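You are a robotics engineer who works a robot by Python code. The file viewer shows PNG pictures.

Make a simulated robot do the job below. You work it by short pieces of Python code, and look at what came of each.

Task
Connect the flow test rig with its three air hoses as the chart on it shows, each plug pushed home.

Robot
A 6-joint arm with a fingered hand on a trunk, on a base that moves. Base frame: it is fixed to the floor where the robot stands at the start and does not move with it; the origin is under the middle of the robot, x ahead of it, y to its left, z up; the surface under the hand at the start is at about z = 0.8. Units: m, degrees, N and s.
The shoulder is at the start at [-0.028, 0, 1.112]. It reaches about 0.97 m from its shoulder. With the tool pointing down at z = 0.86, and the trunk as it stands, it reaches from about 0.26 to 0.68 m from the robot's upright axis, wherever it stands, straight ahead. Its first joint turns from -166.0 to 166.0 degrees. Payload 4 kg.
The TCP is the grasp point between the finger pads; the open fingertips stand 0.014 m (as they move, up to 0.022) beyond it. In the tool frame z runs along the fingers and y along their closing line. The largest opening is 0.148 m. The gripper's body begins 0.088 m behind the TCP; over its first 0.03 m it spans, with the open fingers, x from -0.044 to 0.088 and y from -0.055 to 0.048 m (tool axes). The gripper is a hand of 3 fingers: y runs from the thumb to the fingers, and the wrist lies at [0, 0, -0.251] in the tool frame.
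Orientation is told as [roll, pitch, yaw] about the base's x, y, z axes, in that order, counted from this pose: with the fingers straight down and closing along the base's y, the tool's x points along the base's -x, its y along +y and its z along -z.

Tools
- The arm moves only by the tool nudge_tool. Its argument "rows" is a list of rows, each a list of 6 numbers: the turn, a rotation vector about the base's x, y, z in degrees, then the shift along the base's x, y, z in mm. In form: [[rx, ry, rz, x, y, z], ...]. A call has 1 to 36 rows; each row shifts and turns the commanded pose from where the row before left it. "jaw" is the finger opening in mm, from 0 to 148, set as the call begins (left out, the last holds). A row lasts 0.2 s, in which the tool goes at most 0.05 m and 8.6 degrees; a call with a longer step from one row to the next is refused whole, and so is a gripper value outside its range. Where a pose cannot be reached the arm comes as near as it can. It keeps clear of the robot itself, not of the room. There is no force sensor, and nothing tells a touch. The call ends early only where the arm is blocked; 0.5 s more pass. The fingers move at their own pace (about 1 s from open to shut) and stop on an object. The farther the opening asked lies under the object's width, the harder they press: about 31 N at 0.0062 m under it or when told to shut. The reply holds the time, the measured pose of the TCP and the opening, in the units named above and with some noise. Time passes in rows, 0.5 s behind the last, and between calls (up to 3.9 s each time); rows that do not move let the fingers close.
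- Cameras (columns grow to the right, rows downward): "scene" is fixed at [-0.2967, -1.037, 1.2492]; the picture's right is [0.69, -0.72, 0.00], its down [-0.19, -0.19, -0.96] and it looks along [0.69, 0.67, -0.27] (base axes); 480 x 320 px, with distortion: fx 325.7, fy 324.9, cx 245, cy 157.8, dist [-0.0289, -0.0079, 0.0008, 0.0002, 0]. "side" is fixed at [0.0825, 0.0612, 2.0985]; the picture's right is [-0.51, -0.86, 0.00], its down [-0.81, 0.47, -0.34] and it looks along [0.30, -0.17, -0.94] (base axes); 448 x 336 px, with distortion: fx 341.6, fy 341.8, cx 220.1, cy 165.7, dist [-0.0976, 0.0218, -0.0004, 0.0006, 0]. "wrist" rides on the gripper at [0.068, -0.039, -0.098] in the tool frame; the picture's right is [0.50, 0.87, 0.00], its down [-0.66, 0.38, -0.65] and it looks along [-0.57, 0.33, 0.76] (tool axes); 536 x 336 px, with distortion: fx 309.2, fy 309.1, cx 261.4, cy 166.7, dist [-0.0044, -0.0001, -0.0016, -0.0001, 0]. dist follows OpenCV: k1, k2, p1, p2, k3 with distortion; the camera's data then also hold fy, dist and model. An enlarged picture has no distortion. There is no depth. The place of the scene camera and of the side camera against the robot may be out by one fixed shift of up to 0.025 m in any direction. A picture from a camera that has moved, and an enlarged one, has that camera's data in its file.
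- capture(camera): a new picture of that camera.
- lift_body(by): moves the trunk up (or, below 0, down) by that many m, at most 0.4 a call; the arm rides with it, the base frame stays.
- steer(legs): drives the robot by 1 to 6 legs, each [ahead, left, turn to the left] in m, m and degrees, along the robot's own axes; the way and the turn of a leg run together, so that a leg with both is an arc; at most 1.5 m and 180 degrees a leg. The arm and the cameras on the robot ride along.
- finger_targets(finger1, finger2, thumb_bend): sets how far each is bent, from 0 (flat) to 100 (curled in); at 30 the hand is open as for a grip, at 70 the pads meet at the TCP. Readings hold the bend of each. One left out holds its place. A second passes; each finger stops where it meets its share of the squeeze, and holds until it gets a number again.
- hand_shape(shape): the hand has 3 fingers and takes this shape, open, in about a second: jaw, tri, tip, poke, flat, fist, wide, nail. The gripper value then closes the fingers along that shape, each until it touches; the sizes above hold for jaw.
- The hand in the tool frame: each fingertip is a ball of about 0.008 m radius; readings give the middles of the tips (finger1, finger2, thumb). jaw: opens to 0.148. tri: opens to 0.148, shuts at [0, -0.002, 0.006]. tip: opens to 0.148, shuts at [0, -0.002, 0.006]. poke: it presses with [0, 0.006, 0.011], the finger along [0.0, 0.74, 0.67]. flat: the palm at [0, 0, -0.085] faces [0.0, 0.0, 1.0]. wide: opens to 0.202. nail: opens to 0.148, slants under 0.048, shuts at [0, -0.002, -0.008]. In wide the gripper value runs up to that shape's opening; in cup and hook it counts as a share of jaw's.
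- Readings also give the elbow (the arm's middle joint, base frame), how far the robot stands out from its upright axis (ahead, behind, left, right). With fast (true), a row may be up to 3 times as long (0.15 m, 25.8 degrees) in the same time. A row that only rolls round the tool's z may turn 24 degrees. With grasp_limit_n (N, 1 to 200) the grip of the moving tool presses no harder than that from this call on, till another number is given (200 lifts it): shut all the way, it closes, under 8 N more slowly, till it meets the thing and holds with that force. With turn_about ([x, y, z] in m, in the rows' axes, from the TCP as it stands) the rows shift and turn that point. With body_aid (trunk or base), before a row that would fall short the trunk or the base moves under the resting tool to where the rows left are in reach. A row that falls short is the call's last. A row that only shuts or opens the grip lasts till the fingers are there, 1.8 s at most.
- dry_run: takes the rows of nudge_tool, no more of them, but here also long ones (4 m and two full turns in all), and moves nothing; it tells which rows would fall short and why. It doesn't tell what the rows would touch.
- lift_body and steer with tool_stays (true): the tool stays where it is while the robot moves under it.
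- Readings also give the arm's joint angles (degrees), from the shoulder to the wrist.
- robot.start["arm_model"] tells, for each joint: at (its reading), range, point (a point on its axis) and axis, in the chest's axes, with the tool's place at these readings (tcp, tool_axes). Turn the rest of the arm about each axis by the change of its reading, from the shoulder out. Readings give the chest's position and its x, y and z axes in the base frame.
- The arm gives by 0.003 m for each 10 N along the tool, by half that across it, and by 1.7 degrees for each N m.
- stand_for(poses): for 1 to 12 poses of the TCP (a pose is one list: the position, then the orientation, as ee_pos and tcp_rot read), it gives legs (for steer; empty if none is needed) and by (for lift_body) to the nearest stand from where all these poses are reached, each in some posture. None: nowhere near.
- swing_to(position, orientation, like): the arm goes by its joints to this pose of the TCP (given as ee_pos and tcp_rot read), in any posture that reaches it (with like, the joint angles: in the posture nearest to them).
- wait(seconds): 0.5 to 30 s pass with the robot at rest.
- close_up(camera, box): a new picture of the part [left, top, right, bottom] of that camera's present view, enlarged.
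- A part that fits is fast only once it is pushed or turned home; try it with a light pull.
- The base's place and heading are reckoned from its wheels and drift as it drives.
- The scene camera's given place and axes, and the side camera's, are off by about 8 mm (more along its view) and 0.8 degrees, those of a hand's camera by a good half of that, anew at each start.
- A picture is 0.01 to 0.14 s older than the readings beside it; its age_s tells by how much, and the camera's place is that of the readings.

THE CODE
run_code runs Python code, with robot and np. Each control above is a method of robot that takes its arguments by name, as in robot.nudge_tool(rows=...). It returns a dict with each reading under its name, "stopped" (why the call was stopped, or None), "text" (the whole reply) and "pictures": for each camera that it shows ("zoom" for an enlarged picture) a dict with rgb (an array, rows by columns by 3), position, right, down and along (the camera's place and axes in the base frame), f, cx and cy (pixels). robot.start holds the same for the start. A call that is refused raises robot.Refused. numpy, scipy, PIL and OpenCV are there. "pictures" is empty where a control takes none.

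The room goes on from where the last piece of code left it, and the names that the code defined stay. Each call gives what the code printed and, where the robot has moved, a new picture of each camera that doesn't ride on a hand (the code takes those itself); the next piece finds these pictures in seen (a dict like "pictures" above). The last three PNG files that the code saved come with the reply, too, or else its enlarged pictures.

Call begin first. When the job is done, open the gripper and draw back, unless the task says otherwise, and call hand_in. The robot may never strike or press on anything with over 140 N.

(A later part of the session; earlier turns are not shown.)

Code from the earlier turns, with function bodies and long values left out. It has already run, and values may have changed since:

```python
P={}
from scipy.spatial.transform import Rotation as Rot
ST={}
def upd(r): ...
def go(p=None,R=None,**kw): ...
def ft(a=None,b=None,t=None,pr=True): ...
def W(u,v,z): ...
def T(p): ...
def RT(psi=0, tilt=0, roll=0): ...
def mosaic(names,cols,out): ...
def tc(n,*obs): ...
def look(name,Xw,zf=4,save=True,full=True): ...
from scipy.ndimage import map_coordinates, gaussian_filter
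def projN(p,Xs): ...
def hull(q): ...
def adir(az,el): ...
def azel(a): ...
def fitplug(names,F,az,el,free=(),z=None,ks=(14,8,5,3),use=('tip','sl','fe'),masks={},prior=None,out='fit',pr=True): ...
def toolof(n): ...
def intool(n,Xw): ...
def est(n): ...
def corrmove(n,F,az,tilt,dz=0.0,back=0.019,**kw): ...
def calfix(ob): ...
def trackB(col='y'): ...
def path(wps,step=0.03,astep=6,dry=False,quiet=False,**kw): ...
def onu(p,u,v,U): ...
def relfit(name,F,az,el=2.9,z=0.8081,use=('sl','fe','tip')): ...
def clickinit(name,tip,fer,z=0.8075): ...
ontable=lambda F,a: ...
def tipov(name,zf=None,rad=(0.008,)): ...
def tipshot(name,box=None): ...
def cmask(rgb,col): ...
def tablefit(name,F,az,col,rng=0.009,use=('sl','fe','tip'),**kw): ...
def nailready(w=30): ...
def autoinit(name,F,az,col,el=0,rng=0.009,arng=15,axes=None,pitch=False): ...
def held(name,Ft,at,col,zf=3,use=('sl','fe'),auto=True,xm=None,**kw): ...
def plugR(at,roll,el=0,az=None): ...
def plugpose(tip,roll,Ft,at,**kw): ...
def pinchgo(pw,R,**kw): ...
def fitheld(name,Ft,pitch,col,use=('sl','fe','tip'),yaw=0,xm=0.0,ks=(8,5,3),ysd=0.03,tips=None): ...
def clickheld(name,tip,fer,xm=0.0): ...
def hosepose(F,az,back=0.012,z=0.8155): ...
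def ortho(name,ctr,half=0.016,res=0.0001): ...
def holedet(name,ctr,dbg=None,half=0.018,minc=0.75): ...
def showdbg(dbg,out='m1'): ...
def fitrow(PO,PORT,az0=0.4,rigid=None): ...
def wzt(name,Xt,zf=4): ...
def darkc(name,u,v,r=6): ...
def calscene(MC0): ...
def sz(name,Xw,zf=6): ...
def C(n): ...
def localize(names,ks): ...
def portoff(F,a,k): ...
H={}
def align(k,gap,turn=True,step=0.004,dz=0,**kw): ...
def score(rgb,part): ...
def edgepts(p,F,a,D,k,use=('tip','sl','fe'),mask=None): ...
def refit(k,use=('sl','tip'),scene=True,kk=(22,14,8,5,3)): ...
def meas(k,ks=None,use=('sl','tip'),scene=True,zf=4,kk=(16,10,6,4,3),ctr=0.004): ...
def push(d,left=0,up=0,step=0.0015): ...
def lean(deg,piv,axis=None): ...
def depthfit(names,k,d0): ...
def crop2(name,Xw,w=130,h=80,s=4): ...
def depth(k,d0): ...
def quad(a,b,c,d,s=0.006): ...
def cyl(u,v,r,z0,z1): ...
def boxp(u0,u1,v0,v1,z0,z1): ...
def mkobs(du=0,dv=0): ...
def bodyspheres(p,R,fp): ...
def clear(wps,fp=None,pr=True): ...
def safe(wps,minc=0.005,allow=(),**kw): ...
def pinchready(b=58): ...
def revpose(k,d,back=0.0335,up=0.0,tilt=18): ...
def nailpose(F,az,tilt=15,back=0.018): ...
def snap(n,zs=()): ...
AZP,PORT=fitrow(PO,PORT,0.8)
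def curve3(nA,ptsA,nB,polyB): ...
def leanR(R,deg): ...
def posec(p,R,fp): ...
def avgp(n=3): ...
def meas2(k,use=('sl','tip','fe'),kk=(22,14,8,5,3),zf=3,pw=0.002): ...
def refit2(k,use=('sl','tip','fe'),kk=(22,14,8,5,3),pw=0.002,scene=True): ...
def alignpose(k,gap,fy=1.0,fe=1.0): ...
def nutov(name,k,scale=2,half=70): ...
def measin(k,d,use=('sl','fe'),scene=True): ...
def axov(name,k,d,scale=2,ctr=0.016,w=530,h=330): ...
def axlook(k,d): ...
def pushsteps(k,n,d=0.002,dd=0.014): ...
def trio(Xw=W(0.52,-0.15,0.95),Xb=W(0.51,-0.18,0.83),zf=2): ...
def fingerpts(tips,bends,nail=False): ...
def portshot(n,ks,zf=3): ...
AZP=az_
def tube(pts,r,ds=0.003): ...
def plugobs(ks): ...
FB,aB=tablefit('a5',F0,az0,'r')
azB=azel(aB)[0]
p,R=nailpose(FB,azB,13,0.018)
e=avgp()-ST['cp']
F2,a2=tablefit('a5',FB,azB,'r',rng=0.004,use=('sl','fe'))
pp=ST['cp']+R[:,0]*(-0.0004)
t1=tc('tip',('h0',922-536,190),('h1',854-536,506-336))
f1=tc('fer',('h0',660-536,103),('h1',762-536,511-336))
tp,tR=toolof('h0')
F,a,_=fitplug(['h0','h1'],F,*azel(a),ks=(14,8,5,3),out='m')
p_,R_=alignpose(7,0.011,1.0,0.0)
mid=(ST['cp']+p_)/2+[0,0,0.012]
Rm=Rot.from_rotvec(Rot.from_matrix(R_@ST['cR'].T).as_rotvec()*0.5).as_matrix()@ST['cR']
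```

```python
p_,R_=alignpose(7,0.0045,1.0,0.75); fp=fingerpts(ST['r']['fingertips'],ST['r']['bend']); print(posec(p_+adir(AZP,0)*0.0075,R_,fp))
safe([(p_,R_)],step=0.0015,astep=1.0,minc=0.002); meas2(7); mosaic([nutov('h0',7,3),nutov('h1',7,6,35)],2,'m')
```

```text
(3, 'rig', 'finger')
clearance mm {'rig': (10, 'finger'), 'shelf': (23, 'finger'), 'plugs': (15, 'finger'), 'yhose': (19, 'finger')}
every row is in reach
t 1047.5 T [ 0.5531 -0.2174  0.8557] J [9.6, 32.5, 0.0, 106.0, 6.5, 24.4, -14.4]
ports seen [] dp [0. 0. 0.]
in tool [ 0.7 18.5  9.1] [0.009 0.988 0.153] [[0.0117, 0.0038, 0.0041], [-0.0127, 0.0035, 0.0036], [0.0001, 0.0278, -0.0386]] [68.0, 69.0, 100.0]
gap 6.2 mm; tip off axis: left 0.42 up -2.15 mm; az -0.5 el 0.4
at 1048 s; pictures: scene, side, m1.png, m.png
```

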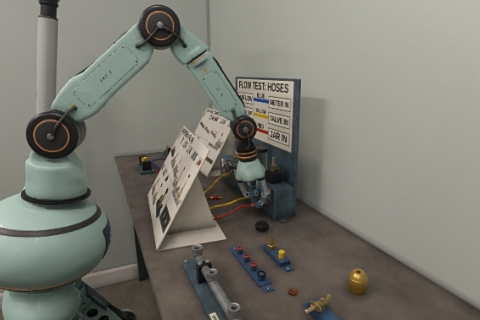

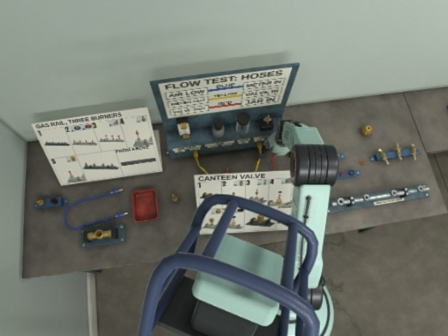

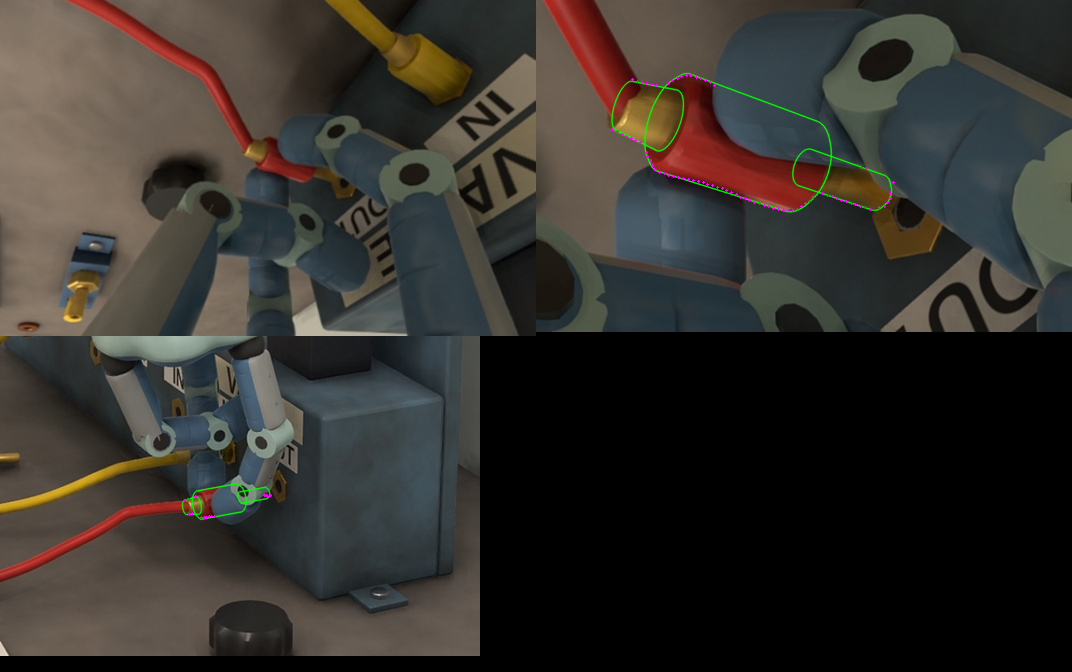

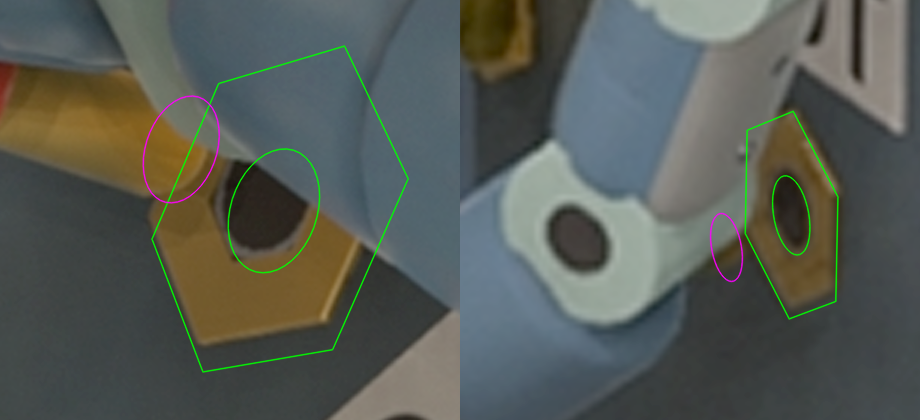

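```python
def nutreg(name,k,rng=14,pr=True):
    p=P[name]; p.setdefault('c0',(p['cx'],p['cy'])); p['cx'],p['cy']=p['c0']; p.pop('dp',None)
    c=C(name); n=adir(AZP,0); lat=np.cross([0,0,1.],n); up=np.array([0,0,1.]); t6=(np.arange(6)*np.pi/3)[:,None]
    hx=PORT[k]+0.0096*(np.sin(t6)*lat+np.cos(t6)*up); q=hull(projN(c,np.vstack([hx,hx+n*0.001]))).astype(float).reshape(-1,2); ctr=q.mean(0)
    pts=[];nr=[]
    for a_,b_ in zip(q,np.roll(q,-1,0)):
        L=np.linalg.norm(b_-a_)
        if L<2: continue
        d=(b_-a_)/L; m=np.array([d[1],-d[0]]); m*=np.sign(m@(a_-ctr))
        for s in np.arange(0.5,L,1.0): pts.append(a_+d*s); nr.append(m)
    pts=np.array(pts);nr=np.array(nr); f=gaussian_filter(p['rgb'].astype(float),(0.7,0.7,0)); sc=(np.minimum(f[...,0],f[...,1]*1.8)-f[...,2])/(f.sum(-1)+15)
    w=1.5 if np.ptp(q[:,1])>60 else 1.0
    def S(d):
        i_=pts+d-nr*w; o_=pts+d+nr*w
        return np.clip(map_coordinates(sc,[i_[:,1],i_[:,0]],order=1)-map_coordinates(sc,[o_[:,1],o_[:,0]],order=1),0,None).mean()
    best=max(((S(np.array([x,y])),x,y) for x in np.arange(-rng,rng+.1,1) for y in np.arange(-rng,rng+.1,1)))
    best=max(((S(np.array([x,y])),x,y) for x in best[1]+np.arange(-1,1.1,0.2) for y in best[2]+np.arange(-1,1.1,0.2)))
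    p['cx']+=best[1]; p['cy']+=best[2]
    if pr: print(name,'shift',np.round(best,2))
def refit3(k,use=('sl','tip','fe'),kk=(14,8,5,3),pw=0.0015,srng=3):
    nutreg('h0',k); nutreg('h1',k,srng); F0,a0=H['F'].copy(),H['a'].copy(); r=refit2(k,use,kk,pw)
    mosaic([nutov('h0',k,3),nutov('h1',k,6,35)],2,'m'); return r
def meas3(k,zf=3,**kw):
    upd(robot.wait(seconds=0.5)); wzt('h0',H['F']+H['a']*0.003,zf); tp,tR=toolof('h0'); sz('h1',tp+tR@H['F']); return refit3(k,**kw)
refit3(7)
```

```text
h0 shift [ 0.08 -3.8  -9.2 ]
h1 shift [ 0.12 -0.4  -1.  ]
in tool [-0.2 19.7  8.5] [0.013 0.99  0.141] [[0.0117, 0.0038, 0.0041], [-0.0127, 0.0035, 0.0036], [0.0001, 0.0278, -0.0386]] [68.0, 69.0, 100.0]
gap 5.1 mm; tip off axis: left -0.41 up -1.16 mm; az -0.2 el 1.1
at 1048 s; pictures: m1.png, m.png
```

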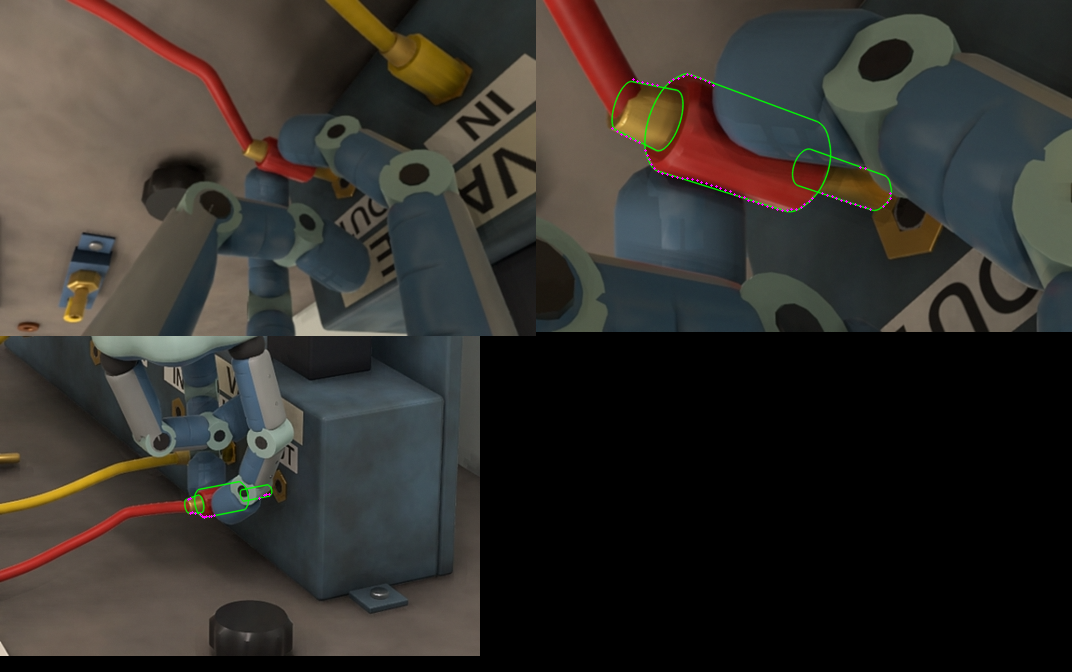

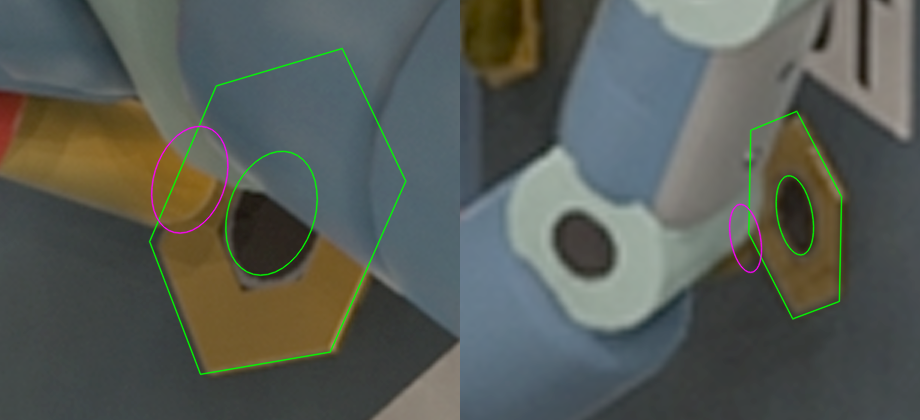

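```python
push(0.0033,0.0004,0.0014,step=0.001); meas3(7)
```

```text
t 1049.2 T [ 0.5564 -0.2163  0.8566] J [9.4, 32.8, 0.0, 105.3, 6.3, 24.7, -14.1]
h0 shift [ 0.09 -7.8  -2.4 ]
h1 shift [ 0.1 -1.  -0.6]
in tool [ 0.9 19.8  9.1] [0.023 0.991 0.135] [[0.0117, 0.0038, 0.0041], [-0.0127, 0.0035, 0.0036], [0.0001, 0.0278, -0.0386]] [68.0, 69.0, 100.0]
gap 1.4 mm; tip off axis: left 0.34 up -1.00 mm; az 0.3 el 1.3
at 1050 s; pictures: scene, side, m1.png, m.png
```

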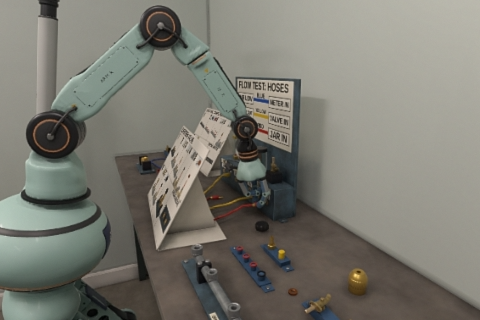

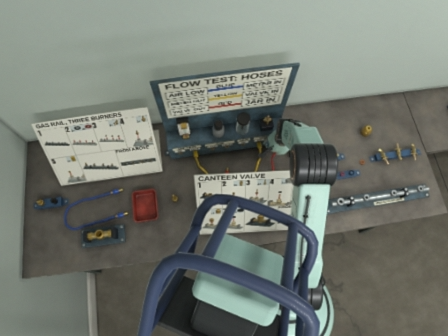

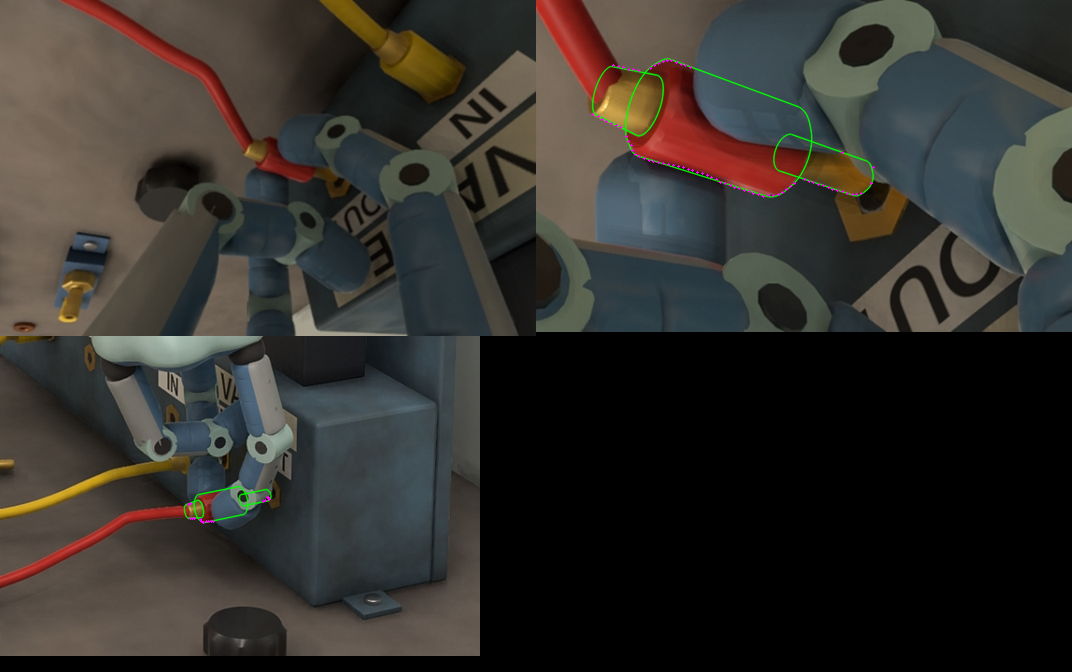

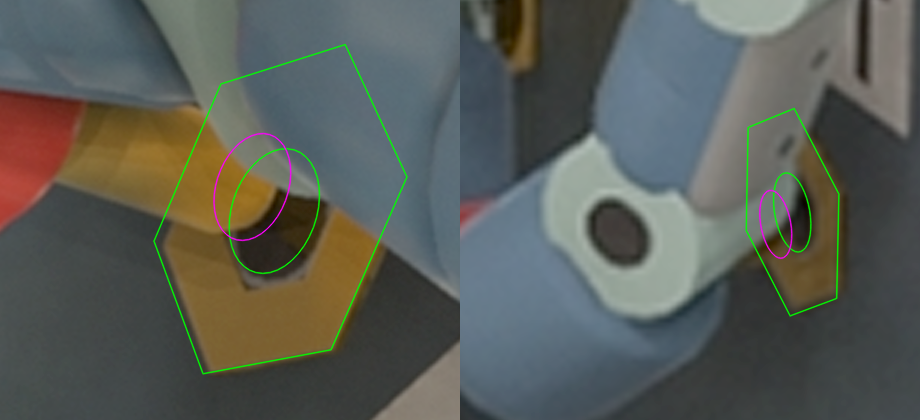

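```python
push(0,-0.0004,0.0011,step=0.001); g,l,u_=meas3(7)
if abs(l)<0.0007 and abs(u_)<0.0007:
    push(0.0045,-l*0.7,-u_*0.7,step=0.001); meas3(7,use=('sl','fe'))
```

```text
t 1050.3 T [ 0.5572 -0.2169  0.8561] J [9.4, 32.6, 0.0, 105.3, 6.2, 24.9, -14.1]
h0 shift [ 0.09  0.2  -9.  ]
h1 shift [ 0.11 -1.2  -0.6 ]
in tool [-0.8 19.5  9.1] [0.027 0.992 0.126] [[0.0117, 0.0038, 0.0041], [-0.0127, 0.0035, 0.0036], [0.0001, 0.0278, -0.0386]] [68.0, 69.0, 100.0]
gap 1.8 mm; tip off axis: left 0.83 up 0.86 mm; az 0.6 el 2.1
at 1051 s; pictures: scene, side, m1.png, m.png
```

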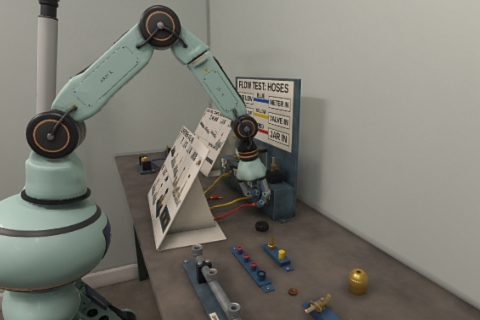

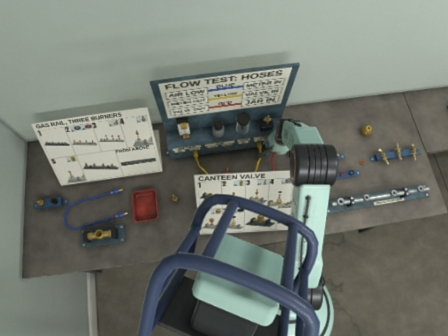

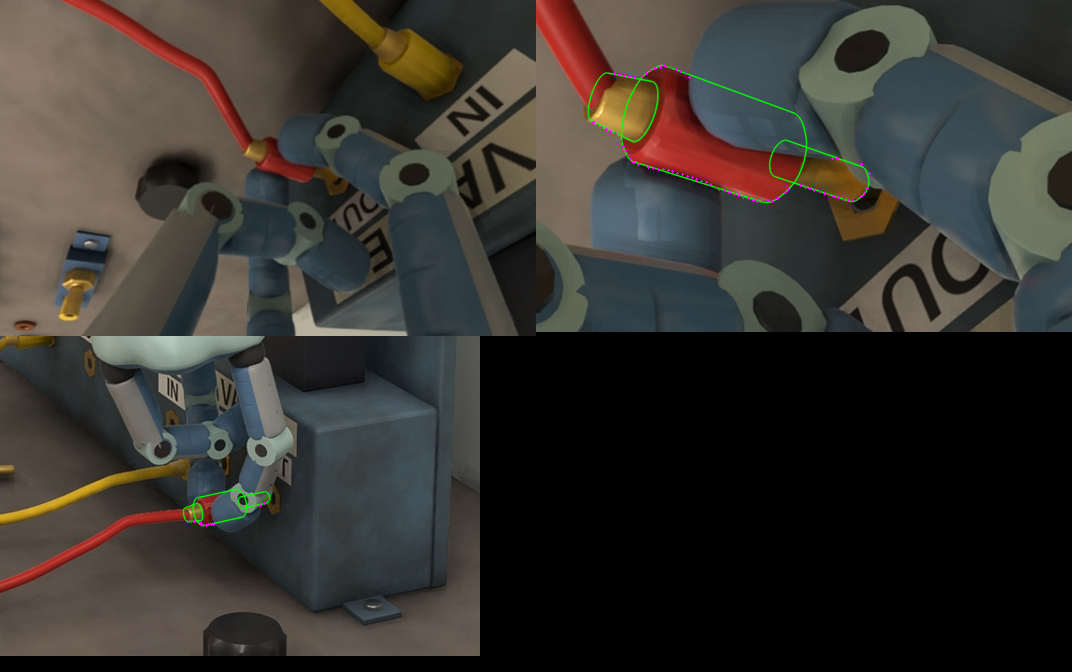

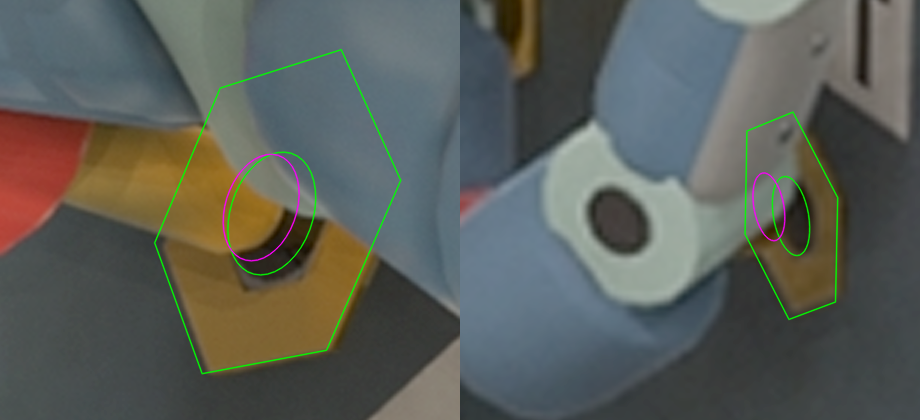

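```python
push(0.0048,-0.0003,-0.0002,step=0.001); meas3(7,use=('sl','fe'))
```

```text
t 1052.2 T [ 0.5614 -0.2172  0.8587] J [9.5, 33.0, 0.0, 104.3, 6.1, 25.5, -13.9]
h0 shift [ 0.09 -2.8  -9.2 ]
h1 shift [ 0.09 -0.6  -0.8 ]
in tool [-0.5 19.7  9. ] [0.02  0.99  0.137] [[0.0128, 0.0043, 0.0041], [-0.0127, 0.0035, 0.0036], [0.0001, 0.0278, -0.0386]] [68.0, 69.0, 100.0]
gap -3.1 mm; tip off axis: left -0.57 up 0.82 mm; az 0.2 el 1.4
at 1053 s; pictures: scene, side, m1.png, m.png
```

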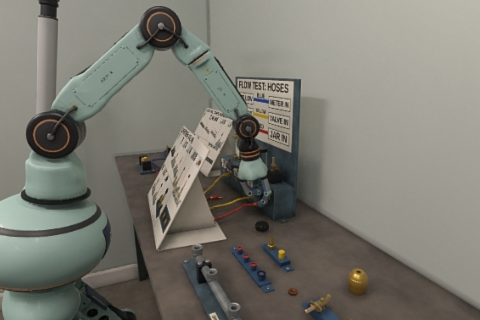

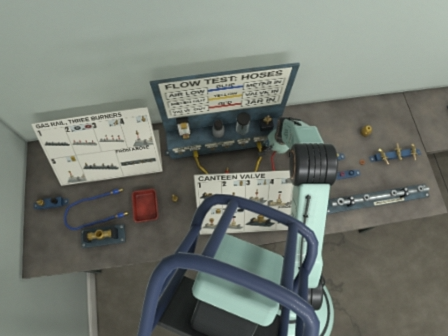

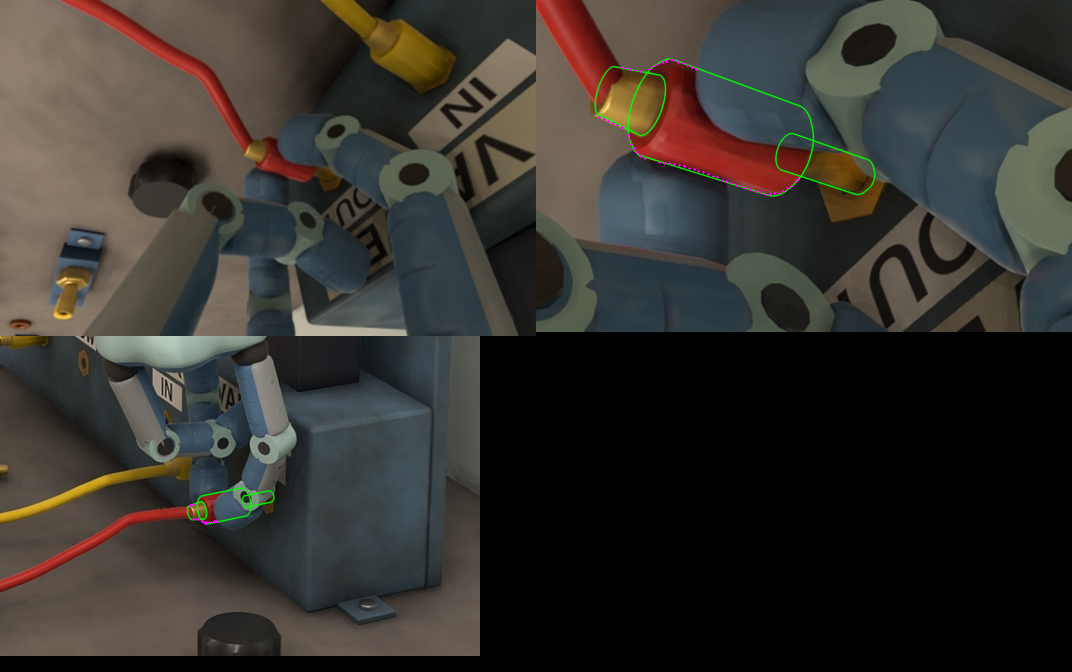

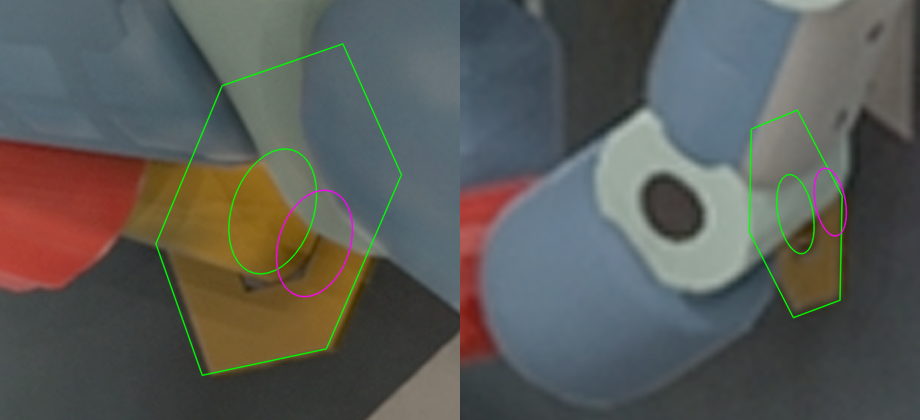

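```python
piv=H['F']-H['a']*0.016
push(0.001,0,0,step=0.001); lean(3,piv); push(0.0015,0,0,step=0.001); lean(3,piv); meas3(7,use=('sl','fe'))
fp=fingerpts(ST['r']['fingertips'],ST['r']['bend']); print(posec(ST['cp'],ST['cR'],fp),T(ST['cp']),T(ST['p']))
```

```text
t 1053.4 T [ 0.5619 -0.2181  0.8575] J [9.4, 33.2, 0.0, 104.0, 6.0, 25.7, -13.8]
t 1054.1 T [ 0.5614 -0.2178  0.8568] J [9.9, 32.2, 0.0, 107.0, 9.8, 20.9, -17.9]
tool z [ 0.2116 -0.0008 -0.9774]
t 1054.8 T [ 0.5637 -0.2165  0.8576] J [9.8, 32.3, 0.0, 106.5, 9.5, 21.3, -17.4]
t 1055.4 T [ 0.5635 -0.2171  0.8586] J [9.8, 31.3, 0.0, 109.3, 12.8, 16.7, -20.9]
tool z [ 0.2625 -0.     -0.9649]
h0 shift [ 0.07 -6.8  -2.4 ]
h1 shift [ 0.09 -0.6  -0.8 ]
in tool [ 1.  18.4  8.1] [0.007 0.987 0.161] [[0.0122, 0.0029, 0.004], [-0.012, 0.0027, 0.0049], [0.0001, 0.0278, -0.0386]] [68.0, 69.0, 100.0]
gap -4.0 mm; tip off axis: left -0.30 up 5.71 mm; az -0.5 el 5.9
(4, 'rig', 'finger') [ 0.5618 -0.2155  0.8567] [ 0.5636 -0.2172  0.8586]
at 1056 s; pictures: scene, side, m1.png, m.png
```

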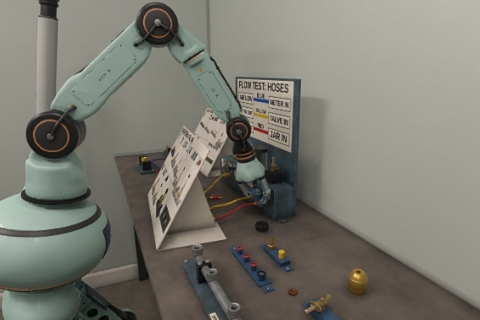

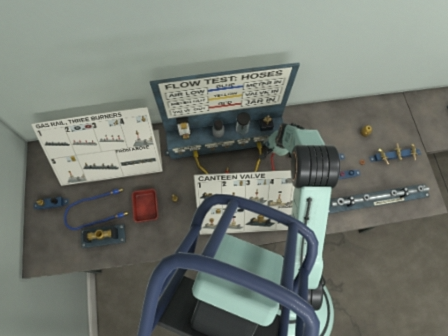

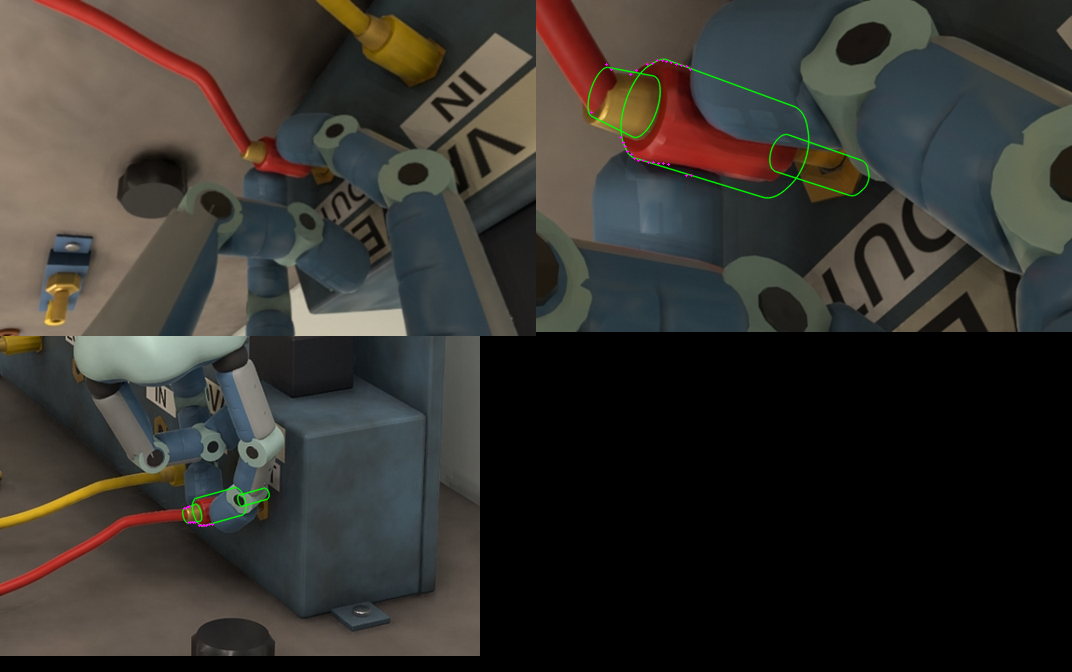

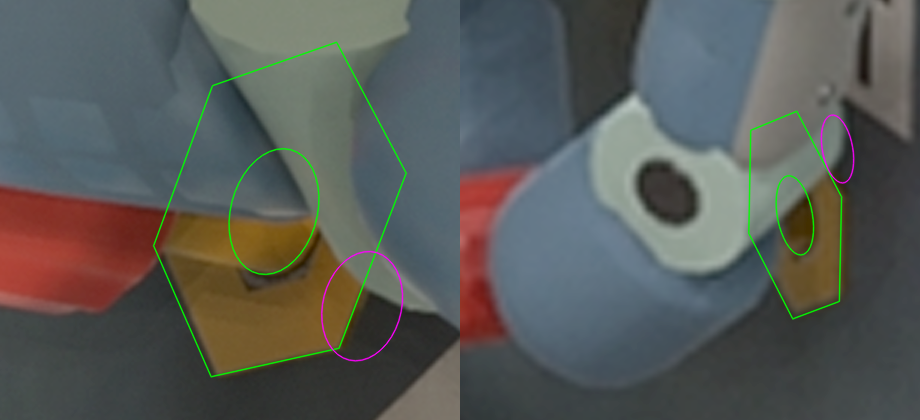

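```python
def fitin(k,d,use=('sl','fe'),kk=(14,8,5,3)):
    n=adir(AZP,0); F=PORT[k]-n*(0.016-d); tp,tR=toolof('h0')
    def prior(F_,a_):
        s=(PORT[k]+n*0.002-F_)@n/(a_@n); o=F_+a_*s-PORT[k]-n*0.002; return list(o/0.0001)
    F,a,_=fitplug(['h0','h1'],F,AZP,0,use=use,ks=kk,prior=prior,out=None,pr=False)
    H['F'],H['a']=tR.T@(F-tp),tR.T@a; H['Fw'],H['aw']=F,a; d=0.016-(PORT[k]-F)@n
    print('depth %.1f az %.1f el %.1f'%(d*1000,azel(a)[0]-AZP,azel(a)[1]),'in tool',(H['F']*1000).round(1),ST['r']['fingertips'][:2])
    mosaic(['o_h0',crop2('o_h1',F-n*0.012),axov('h0',k,d,1.4),axov('h1',k,d,4)],2,'m'); return d
def meas4(k,d,**kw):
    upd(robot.wait(seconds=0.5)); n=adir(AZP,0); F=PORT[k]-n*(0.016-d); look('h0',F-n*0.004,3,save=False); sz('h1',F); nutreg('h0',k); nutreg('h1',k,2); return fitin(k,d,**kw)
d7=fitin(7,0.005)
```

```text
depth 4.3 az 0.4 el -2.0 in tool [ 1.  17.7 11.6] [[0.0122, 0.0029, 0.004], [-0.012, 0.0027, 0.0049]]
at 1056 s; pictures: m.png
```

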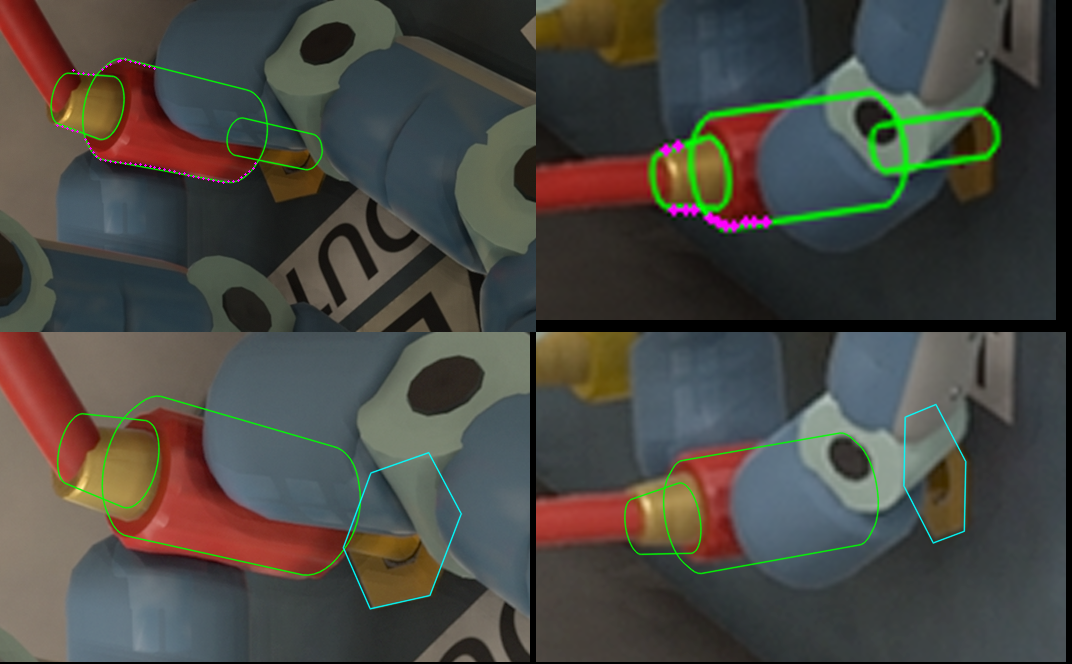

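```python
push(0,0,-0.0014,step=0.001); push(0.003,0,0,step=0.001); d7=meas4(7,0.007); print(T(ST['cp']),T(ST['p']))
```

```text
t 1056.5 T [ 0.5626 -0.2179  0.8558] J [9.8, 31.5, 0.0, 109.3, 13.0, 16.5, -21.0]
t 1057.5 T [ 0.5654 -0.2163  0.8573] J [9.8, 31.8, 0.0, 108.7, 12.7, 16.8, -20.7]
h0 shift [ 0.09 -1.2  -5.2 ]
h1 shift [ 0.07 -0.4  -0.8 ]
depth 5.3 az 0.5 el 1.1 in tool [-0.5 17.  11.3] [[0.0117, 0.0019, 0.0044], [-0.0126, 0.0023, 0.0033]]
[ 0.5648 -0.2155  0.8553] [ 0.5655 -0.2164  0.8573]
at 1058 s; pictures: scene, side, m.png
```

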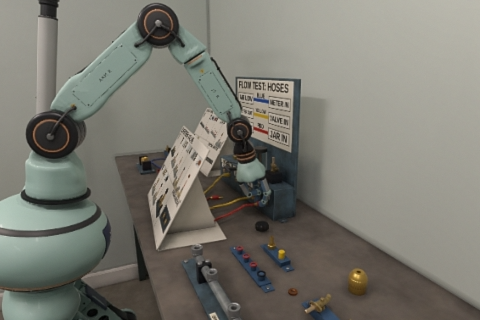

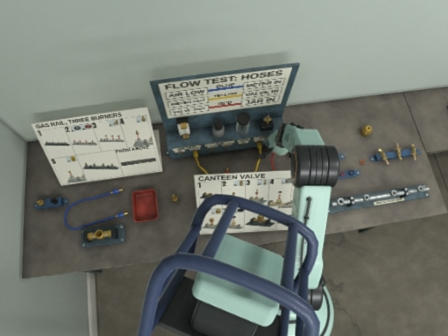

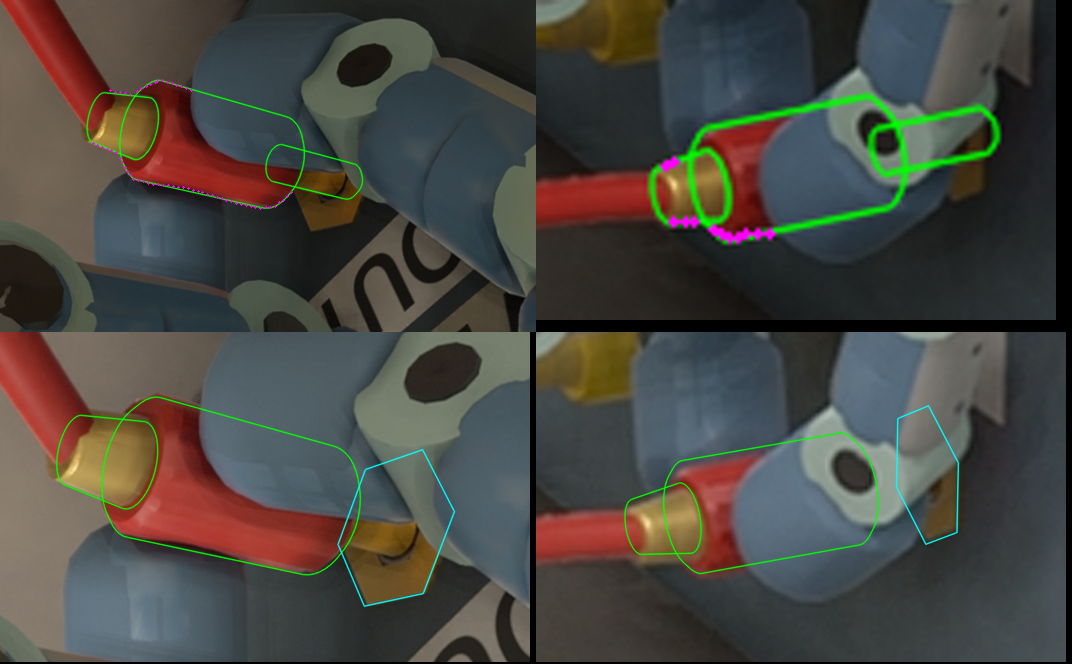

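```python
push(0.0025,0.0002,0.0003,step=0.001); d7=meas4(7,0.0065); print(T(ST['cp']),T(ST['p'])); fp=fingerpts(ST['r']['fingertips'],ST['r']['bend']); print(posec(ST['p'],ST['cR'],fp))
```

```text
t 1058.7 T [ 0.5677 -0.2167  0.857 ] J [9.7, 32.0, 0.0, 108.2, 12.4, 17.1, -20.3]
h0 shift [ 0.08 -2.    2.  ]
h1 shift [ 0.07 -0.4  -0.6 ]
depth 6.7 az -0.7 el -1.3 in tool [ 0.3 14.9 11.9] [[0.0123, 0.0017, 0.0042], [-0.0126, 0.0012, 0.0029]]
[ 0.5673 -0.2153  0.8556] [ 0.5675 -0.2165  0.8586]
(-1, 'rig', 'finger')
at 1059 s; pictures: scene, side, m.png
```

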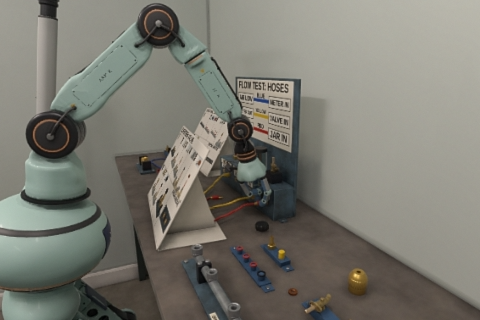

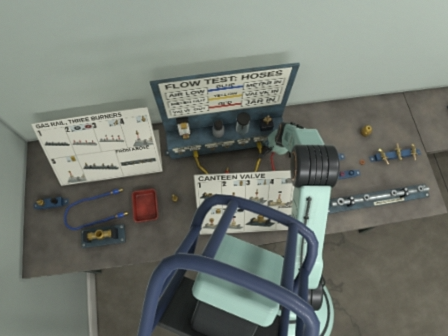

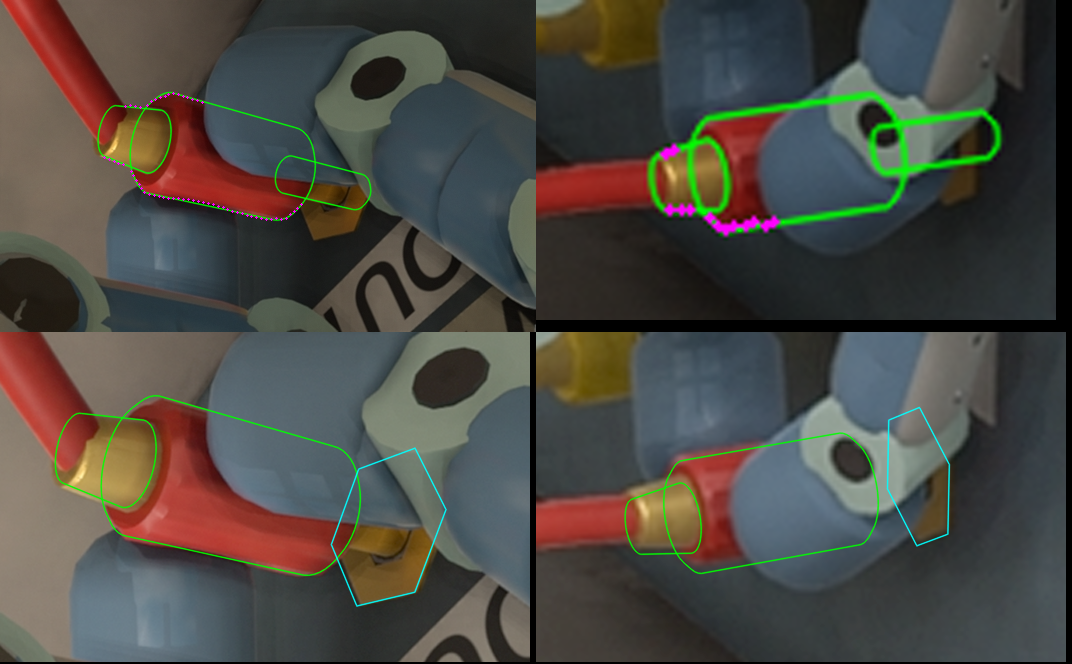

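```python
push(-0.004,0,-0.0006,step=0.001)
ft(66,66); push(-0.003,0,0,step=0.001); ft(63,63)
push(-0.004,0,0.003,step=0.002); push(-0.004,0,0.025,step=0.005)
safe([(W(0.53,-0.215,0.915),RT(0,5)),(W(0.516,-0.215,0.925),RT(0,0))],step=0.01)
d7=depth(7,0.0065)
pr,Rr_=revpose(7,0.0062,0.0345,up=-0.0005)
wps=[(W(0.516,-0.215,0.945),RT(-60,0)),(W(0.516,-0.215,0.95),RT(-120,0)),(W(0.516,-0.215,0.95),RT(-172,0)),(W(0.53,-0.216,0.91),RT(AZP-180,-12)),(pr+[0,0,0.03],Rr_),(pr,Rr_),(pr+adir(AZP,0)*0.024,Rr_)]
clear(wps[:-1]); path(wps,dry=True); print(T(pr))
```

```text
t 1060.4 T [ 0.5662 -0.2169  0.856 ] J [9.7, 31.9, 0.0, 108.8, 12.7, 16.6, -20.6]
(66, 66, None) 0.0361 [66.0, 66.0, 99.0] [[0.0143, 0.0068, 0.0061], [-0.0152, 0.008, 0.0068], [0.0006, 0.0277, -0.0375]] None
t 1062.6 T [ 0.5632 -0.2165  0.8565] J [9.7, 31.5, 0.0, 109.5, 13.1, 16.2, -21.1]
(63, 63, None) 0.036 [63.0, 63.0, 100.0] [[0.0182, 0.011, 0.0065], [-0.019, 0.0117, 0.006], [0.0006, 0.0277, -0.0375]] None
t 1064.5 T [ 0.5579 -0.2181  0.8583] J [10.0, 30.9, 0.0, 110.4, 13.6, 16.0, -21.8]
t 1066.0 T [ 0.5554 -0.2176  0.8831] J [10.1, 27.5, 0.0, 111.0, 11.8, 18.7, -20.0]
clearance mm {'rig': (19, 'finger')}
every row is in reach
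t 1067.7 T [ 0.5162 -0.2152  0.9253] J [9.8, 24.7, 0.0, 104.5, 2.2, 42.6, -10.7]
depth 5.0 mm (sleeve to nut 11.0) dz -1.0 tcp [ 0.5165 -0.2151  0.925 ] cmd [ 0.516 -0.215  0.925] [[0.0182, 0.011, 0.0065], [-0.019, 0.0104, 0.0063], [0.0006, 0.0277, -0.0375]]
clearance mm {'rig': (20, 'finger'), 'shelf': (21, 'finger'), 'plugs': (25, 'finger'), 'yhose': (17, 'finger')}
every row is in reach
[ 0.5548 -0.218   0.8583]
at 1068 s; pictures: scene, side, m1.png
```

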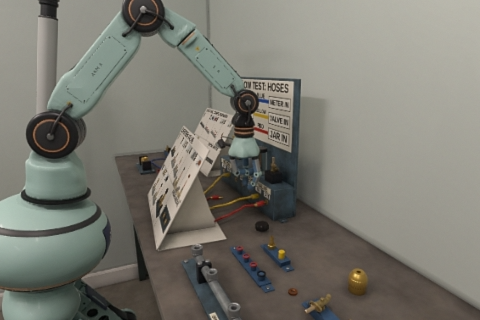

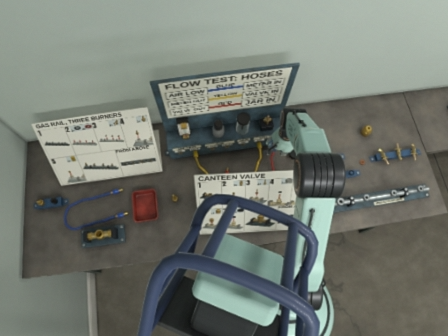

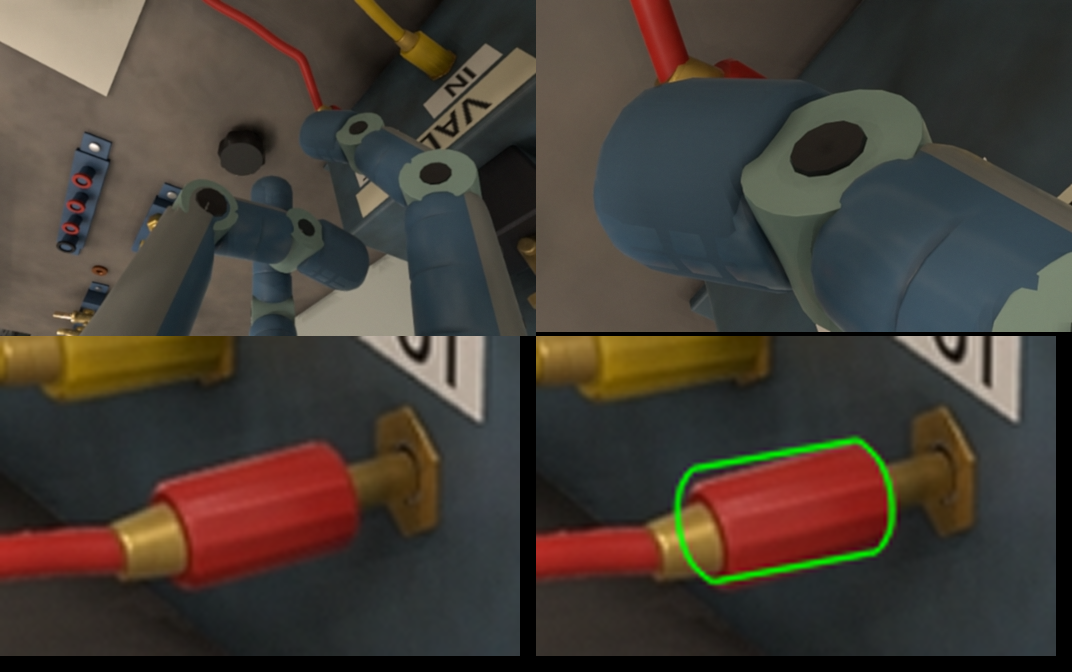

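```python
safe(wps[:-2],astep=8,step=0.015); ft(61,61)
d7,o=measin(7,0.005)
push(o[0]-0.0005,o[1],o[2]+0.001,step=0.005); d7,o=measin(7,d7)
```

```text
clearance mm {'shelf': (21, 'finger')}
every row is in reach
t 1074.3 T [ 0.5571 -0.2184  0.8888] J [10.7, 26.6, 0.0, 112.7, 17.1, 15.8, 153.6]
(61, 61, None) 0.0366 [61.0, 61.0, 100.0] [[0.0204, 0.0131, 0.0062], [-0.022, 0.0115, 0.0059], [0.0006, 0.0277, -0.0375]] None
ports seen [] dp [0. 0. 0.]
depth 5.6 az -0.7 el 4.1 | grip point is: ahead -1.9 left 2.8 up -34.2 [[0.0204, 0.0131, 0.0062], [-0.022, 0.0115, 0.0059], [0.0006, 0.0277, -0.0375]] lag [-2.2  0.1 -0.9]
t 1077.5 T [ 0.5549 -0.218   0.8552] J [10.3, 30.3, 0.0, 113.2, 22.6, 11.7, 148.2]
ports seen [] dp [0. 0. 0.]
depth 6.1 az -0.9 el 2.8 | grip point is: ahead -0.2 left 0.7 up -0.9 [[0.0204, 0.0131, 0.0062], [-0.022, 0.0115, 0.0059], [0.0006, 0.0277, -0.0375]] lag [-2.6  2.9 -0. ]
at 1078 s; pictures: scene, side, m1.png
```

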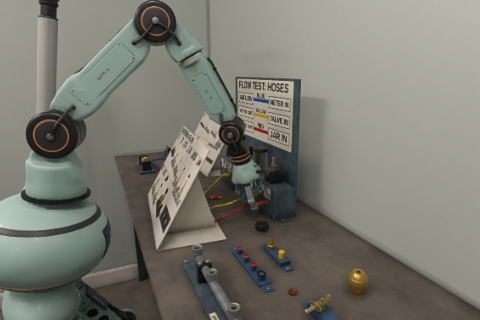

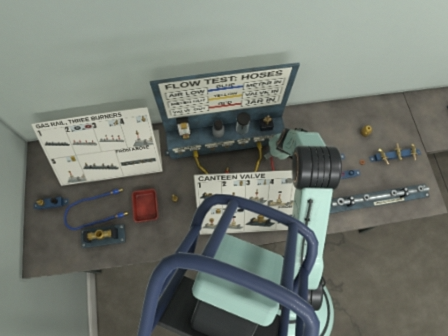

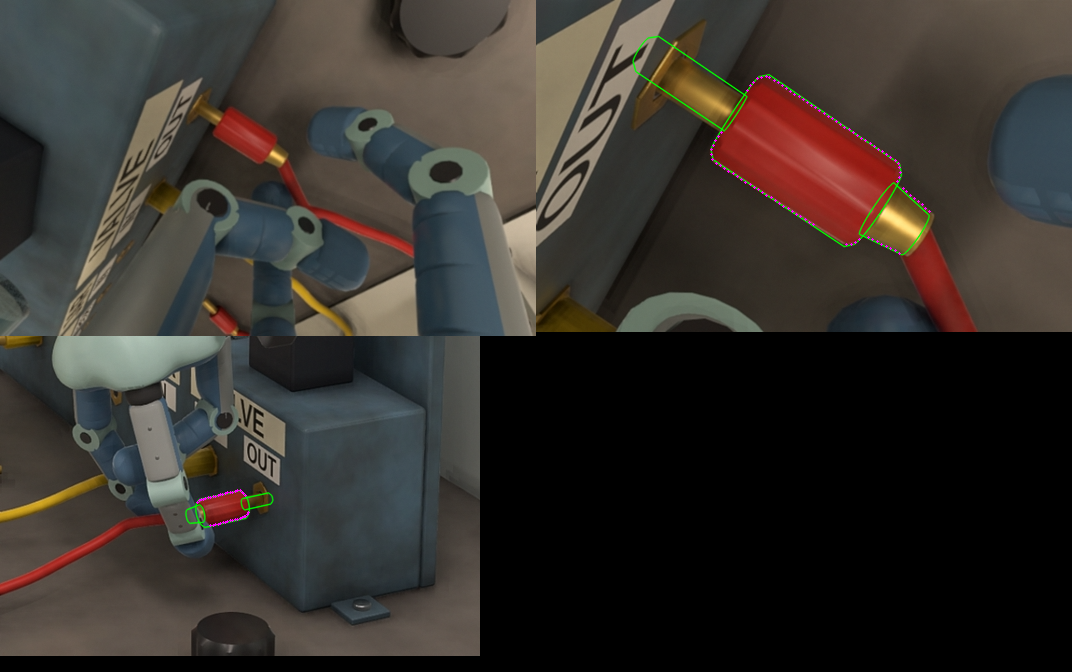

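```python
push(0.0005,0.0002,0.0008,step=0.001); ft(65,65); ft(67,67); ft(68.5,68.5); push(0,0,0.0016,step=0.001)
def axlook(k,d):
    upd(robot.wait(seconds=0.5)); n=adir(AZP,0); F=PORT[k]-n*(0.016-d); look('h0',F-n*0.008,3,save=False); sz('h1',F); nutreg('h0',k,pr=False); nutreg('h1',k,2,pr=False)
    mosaic([axov('h0',k,d,1.4),axov('h1',k,d,4)],2,'m'); print('tips',ST['r']['fingertips'][:2],ST['r']['bend'],'cmd',T(ST['cp']),'lag',(T(ST['cp']-avgp(2))*1000).round(1))
axlook(7,0.006)
```

```text
t 1078.5 T [ 0.5541 -0.2169  0.8576] J [10.3, 30.2, 0.0, 113.2, 22.4, 11.8, 148.4]
(65, 65, None) 0.0356 [65.0, 64.0, 100.0] [[0.0149, 0.009, 0.0059], [-0.0166, 0.009, 0.006], [0.0006, 0.0277, -0.0375]] None
(67, 67, None) 0.0356 [67.0, 66.0, 100.0] [[0.0122, 0.0068, 0.006], [-0.0125, 0.007, 0.0069], [0.0006, 0.0277, -0.0375]] None
(68.5, 68.5, None) 0.0354 [69.0, 66.0, 100.0] [[0.0088, 0.0052, 0.005], [-0.0125, 0.007, 0.0069], [0.0006, 0.0272, -0.0393]] None
t 1082.6 T [ 0.5557 -0.2153  0.8596] J [10.2, 29.9, 0.0, 113.4, 21.8, 11.9, 149.0]
tips [[0.01, 0.0058, 0.0049], [-0.0106, 0.0058, 0.0068]] [68.0, 67.0, 100.0] cmd [ 0.5529 -0.2151  0.8575] lag [-2.9  0.3 -2.3]
at 1084 s; pictures: scene, side, m.png
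```

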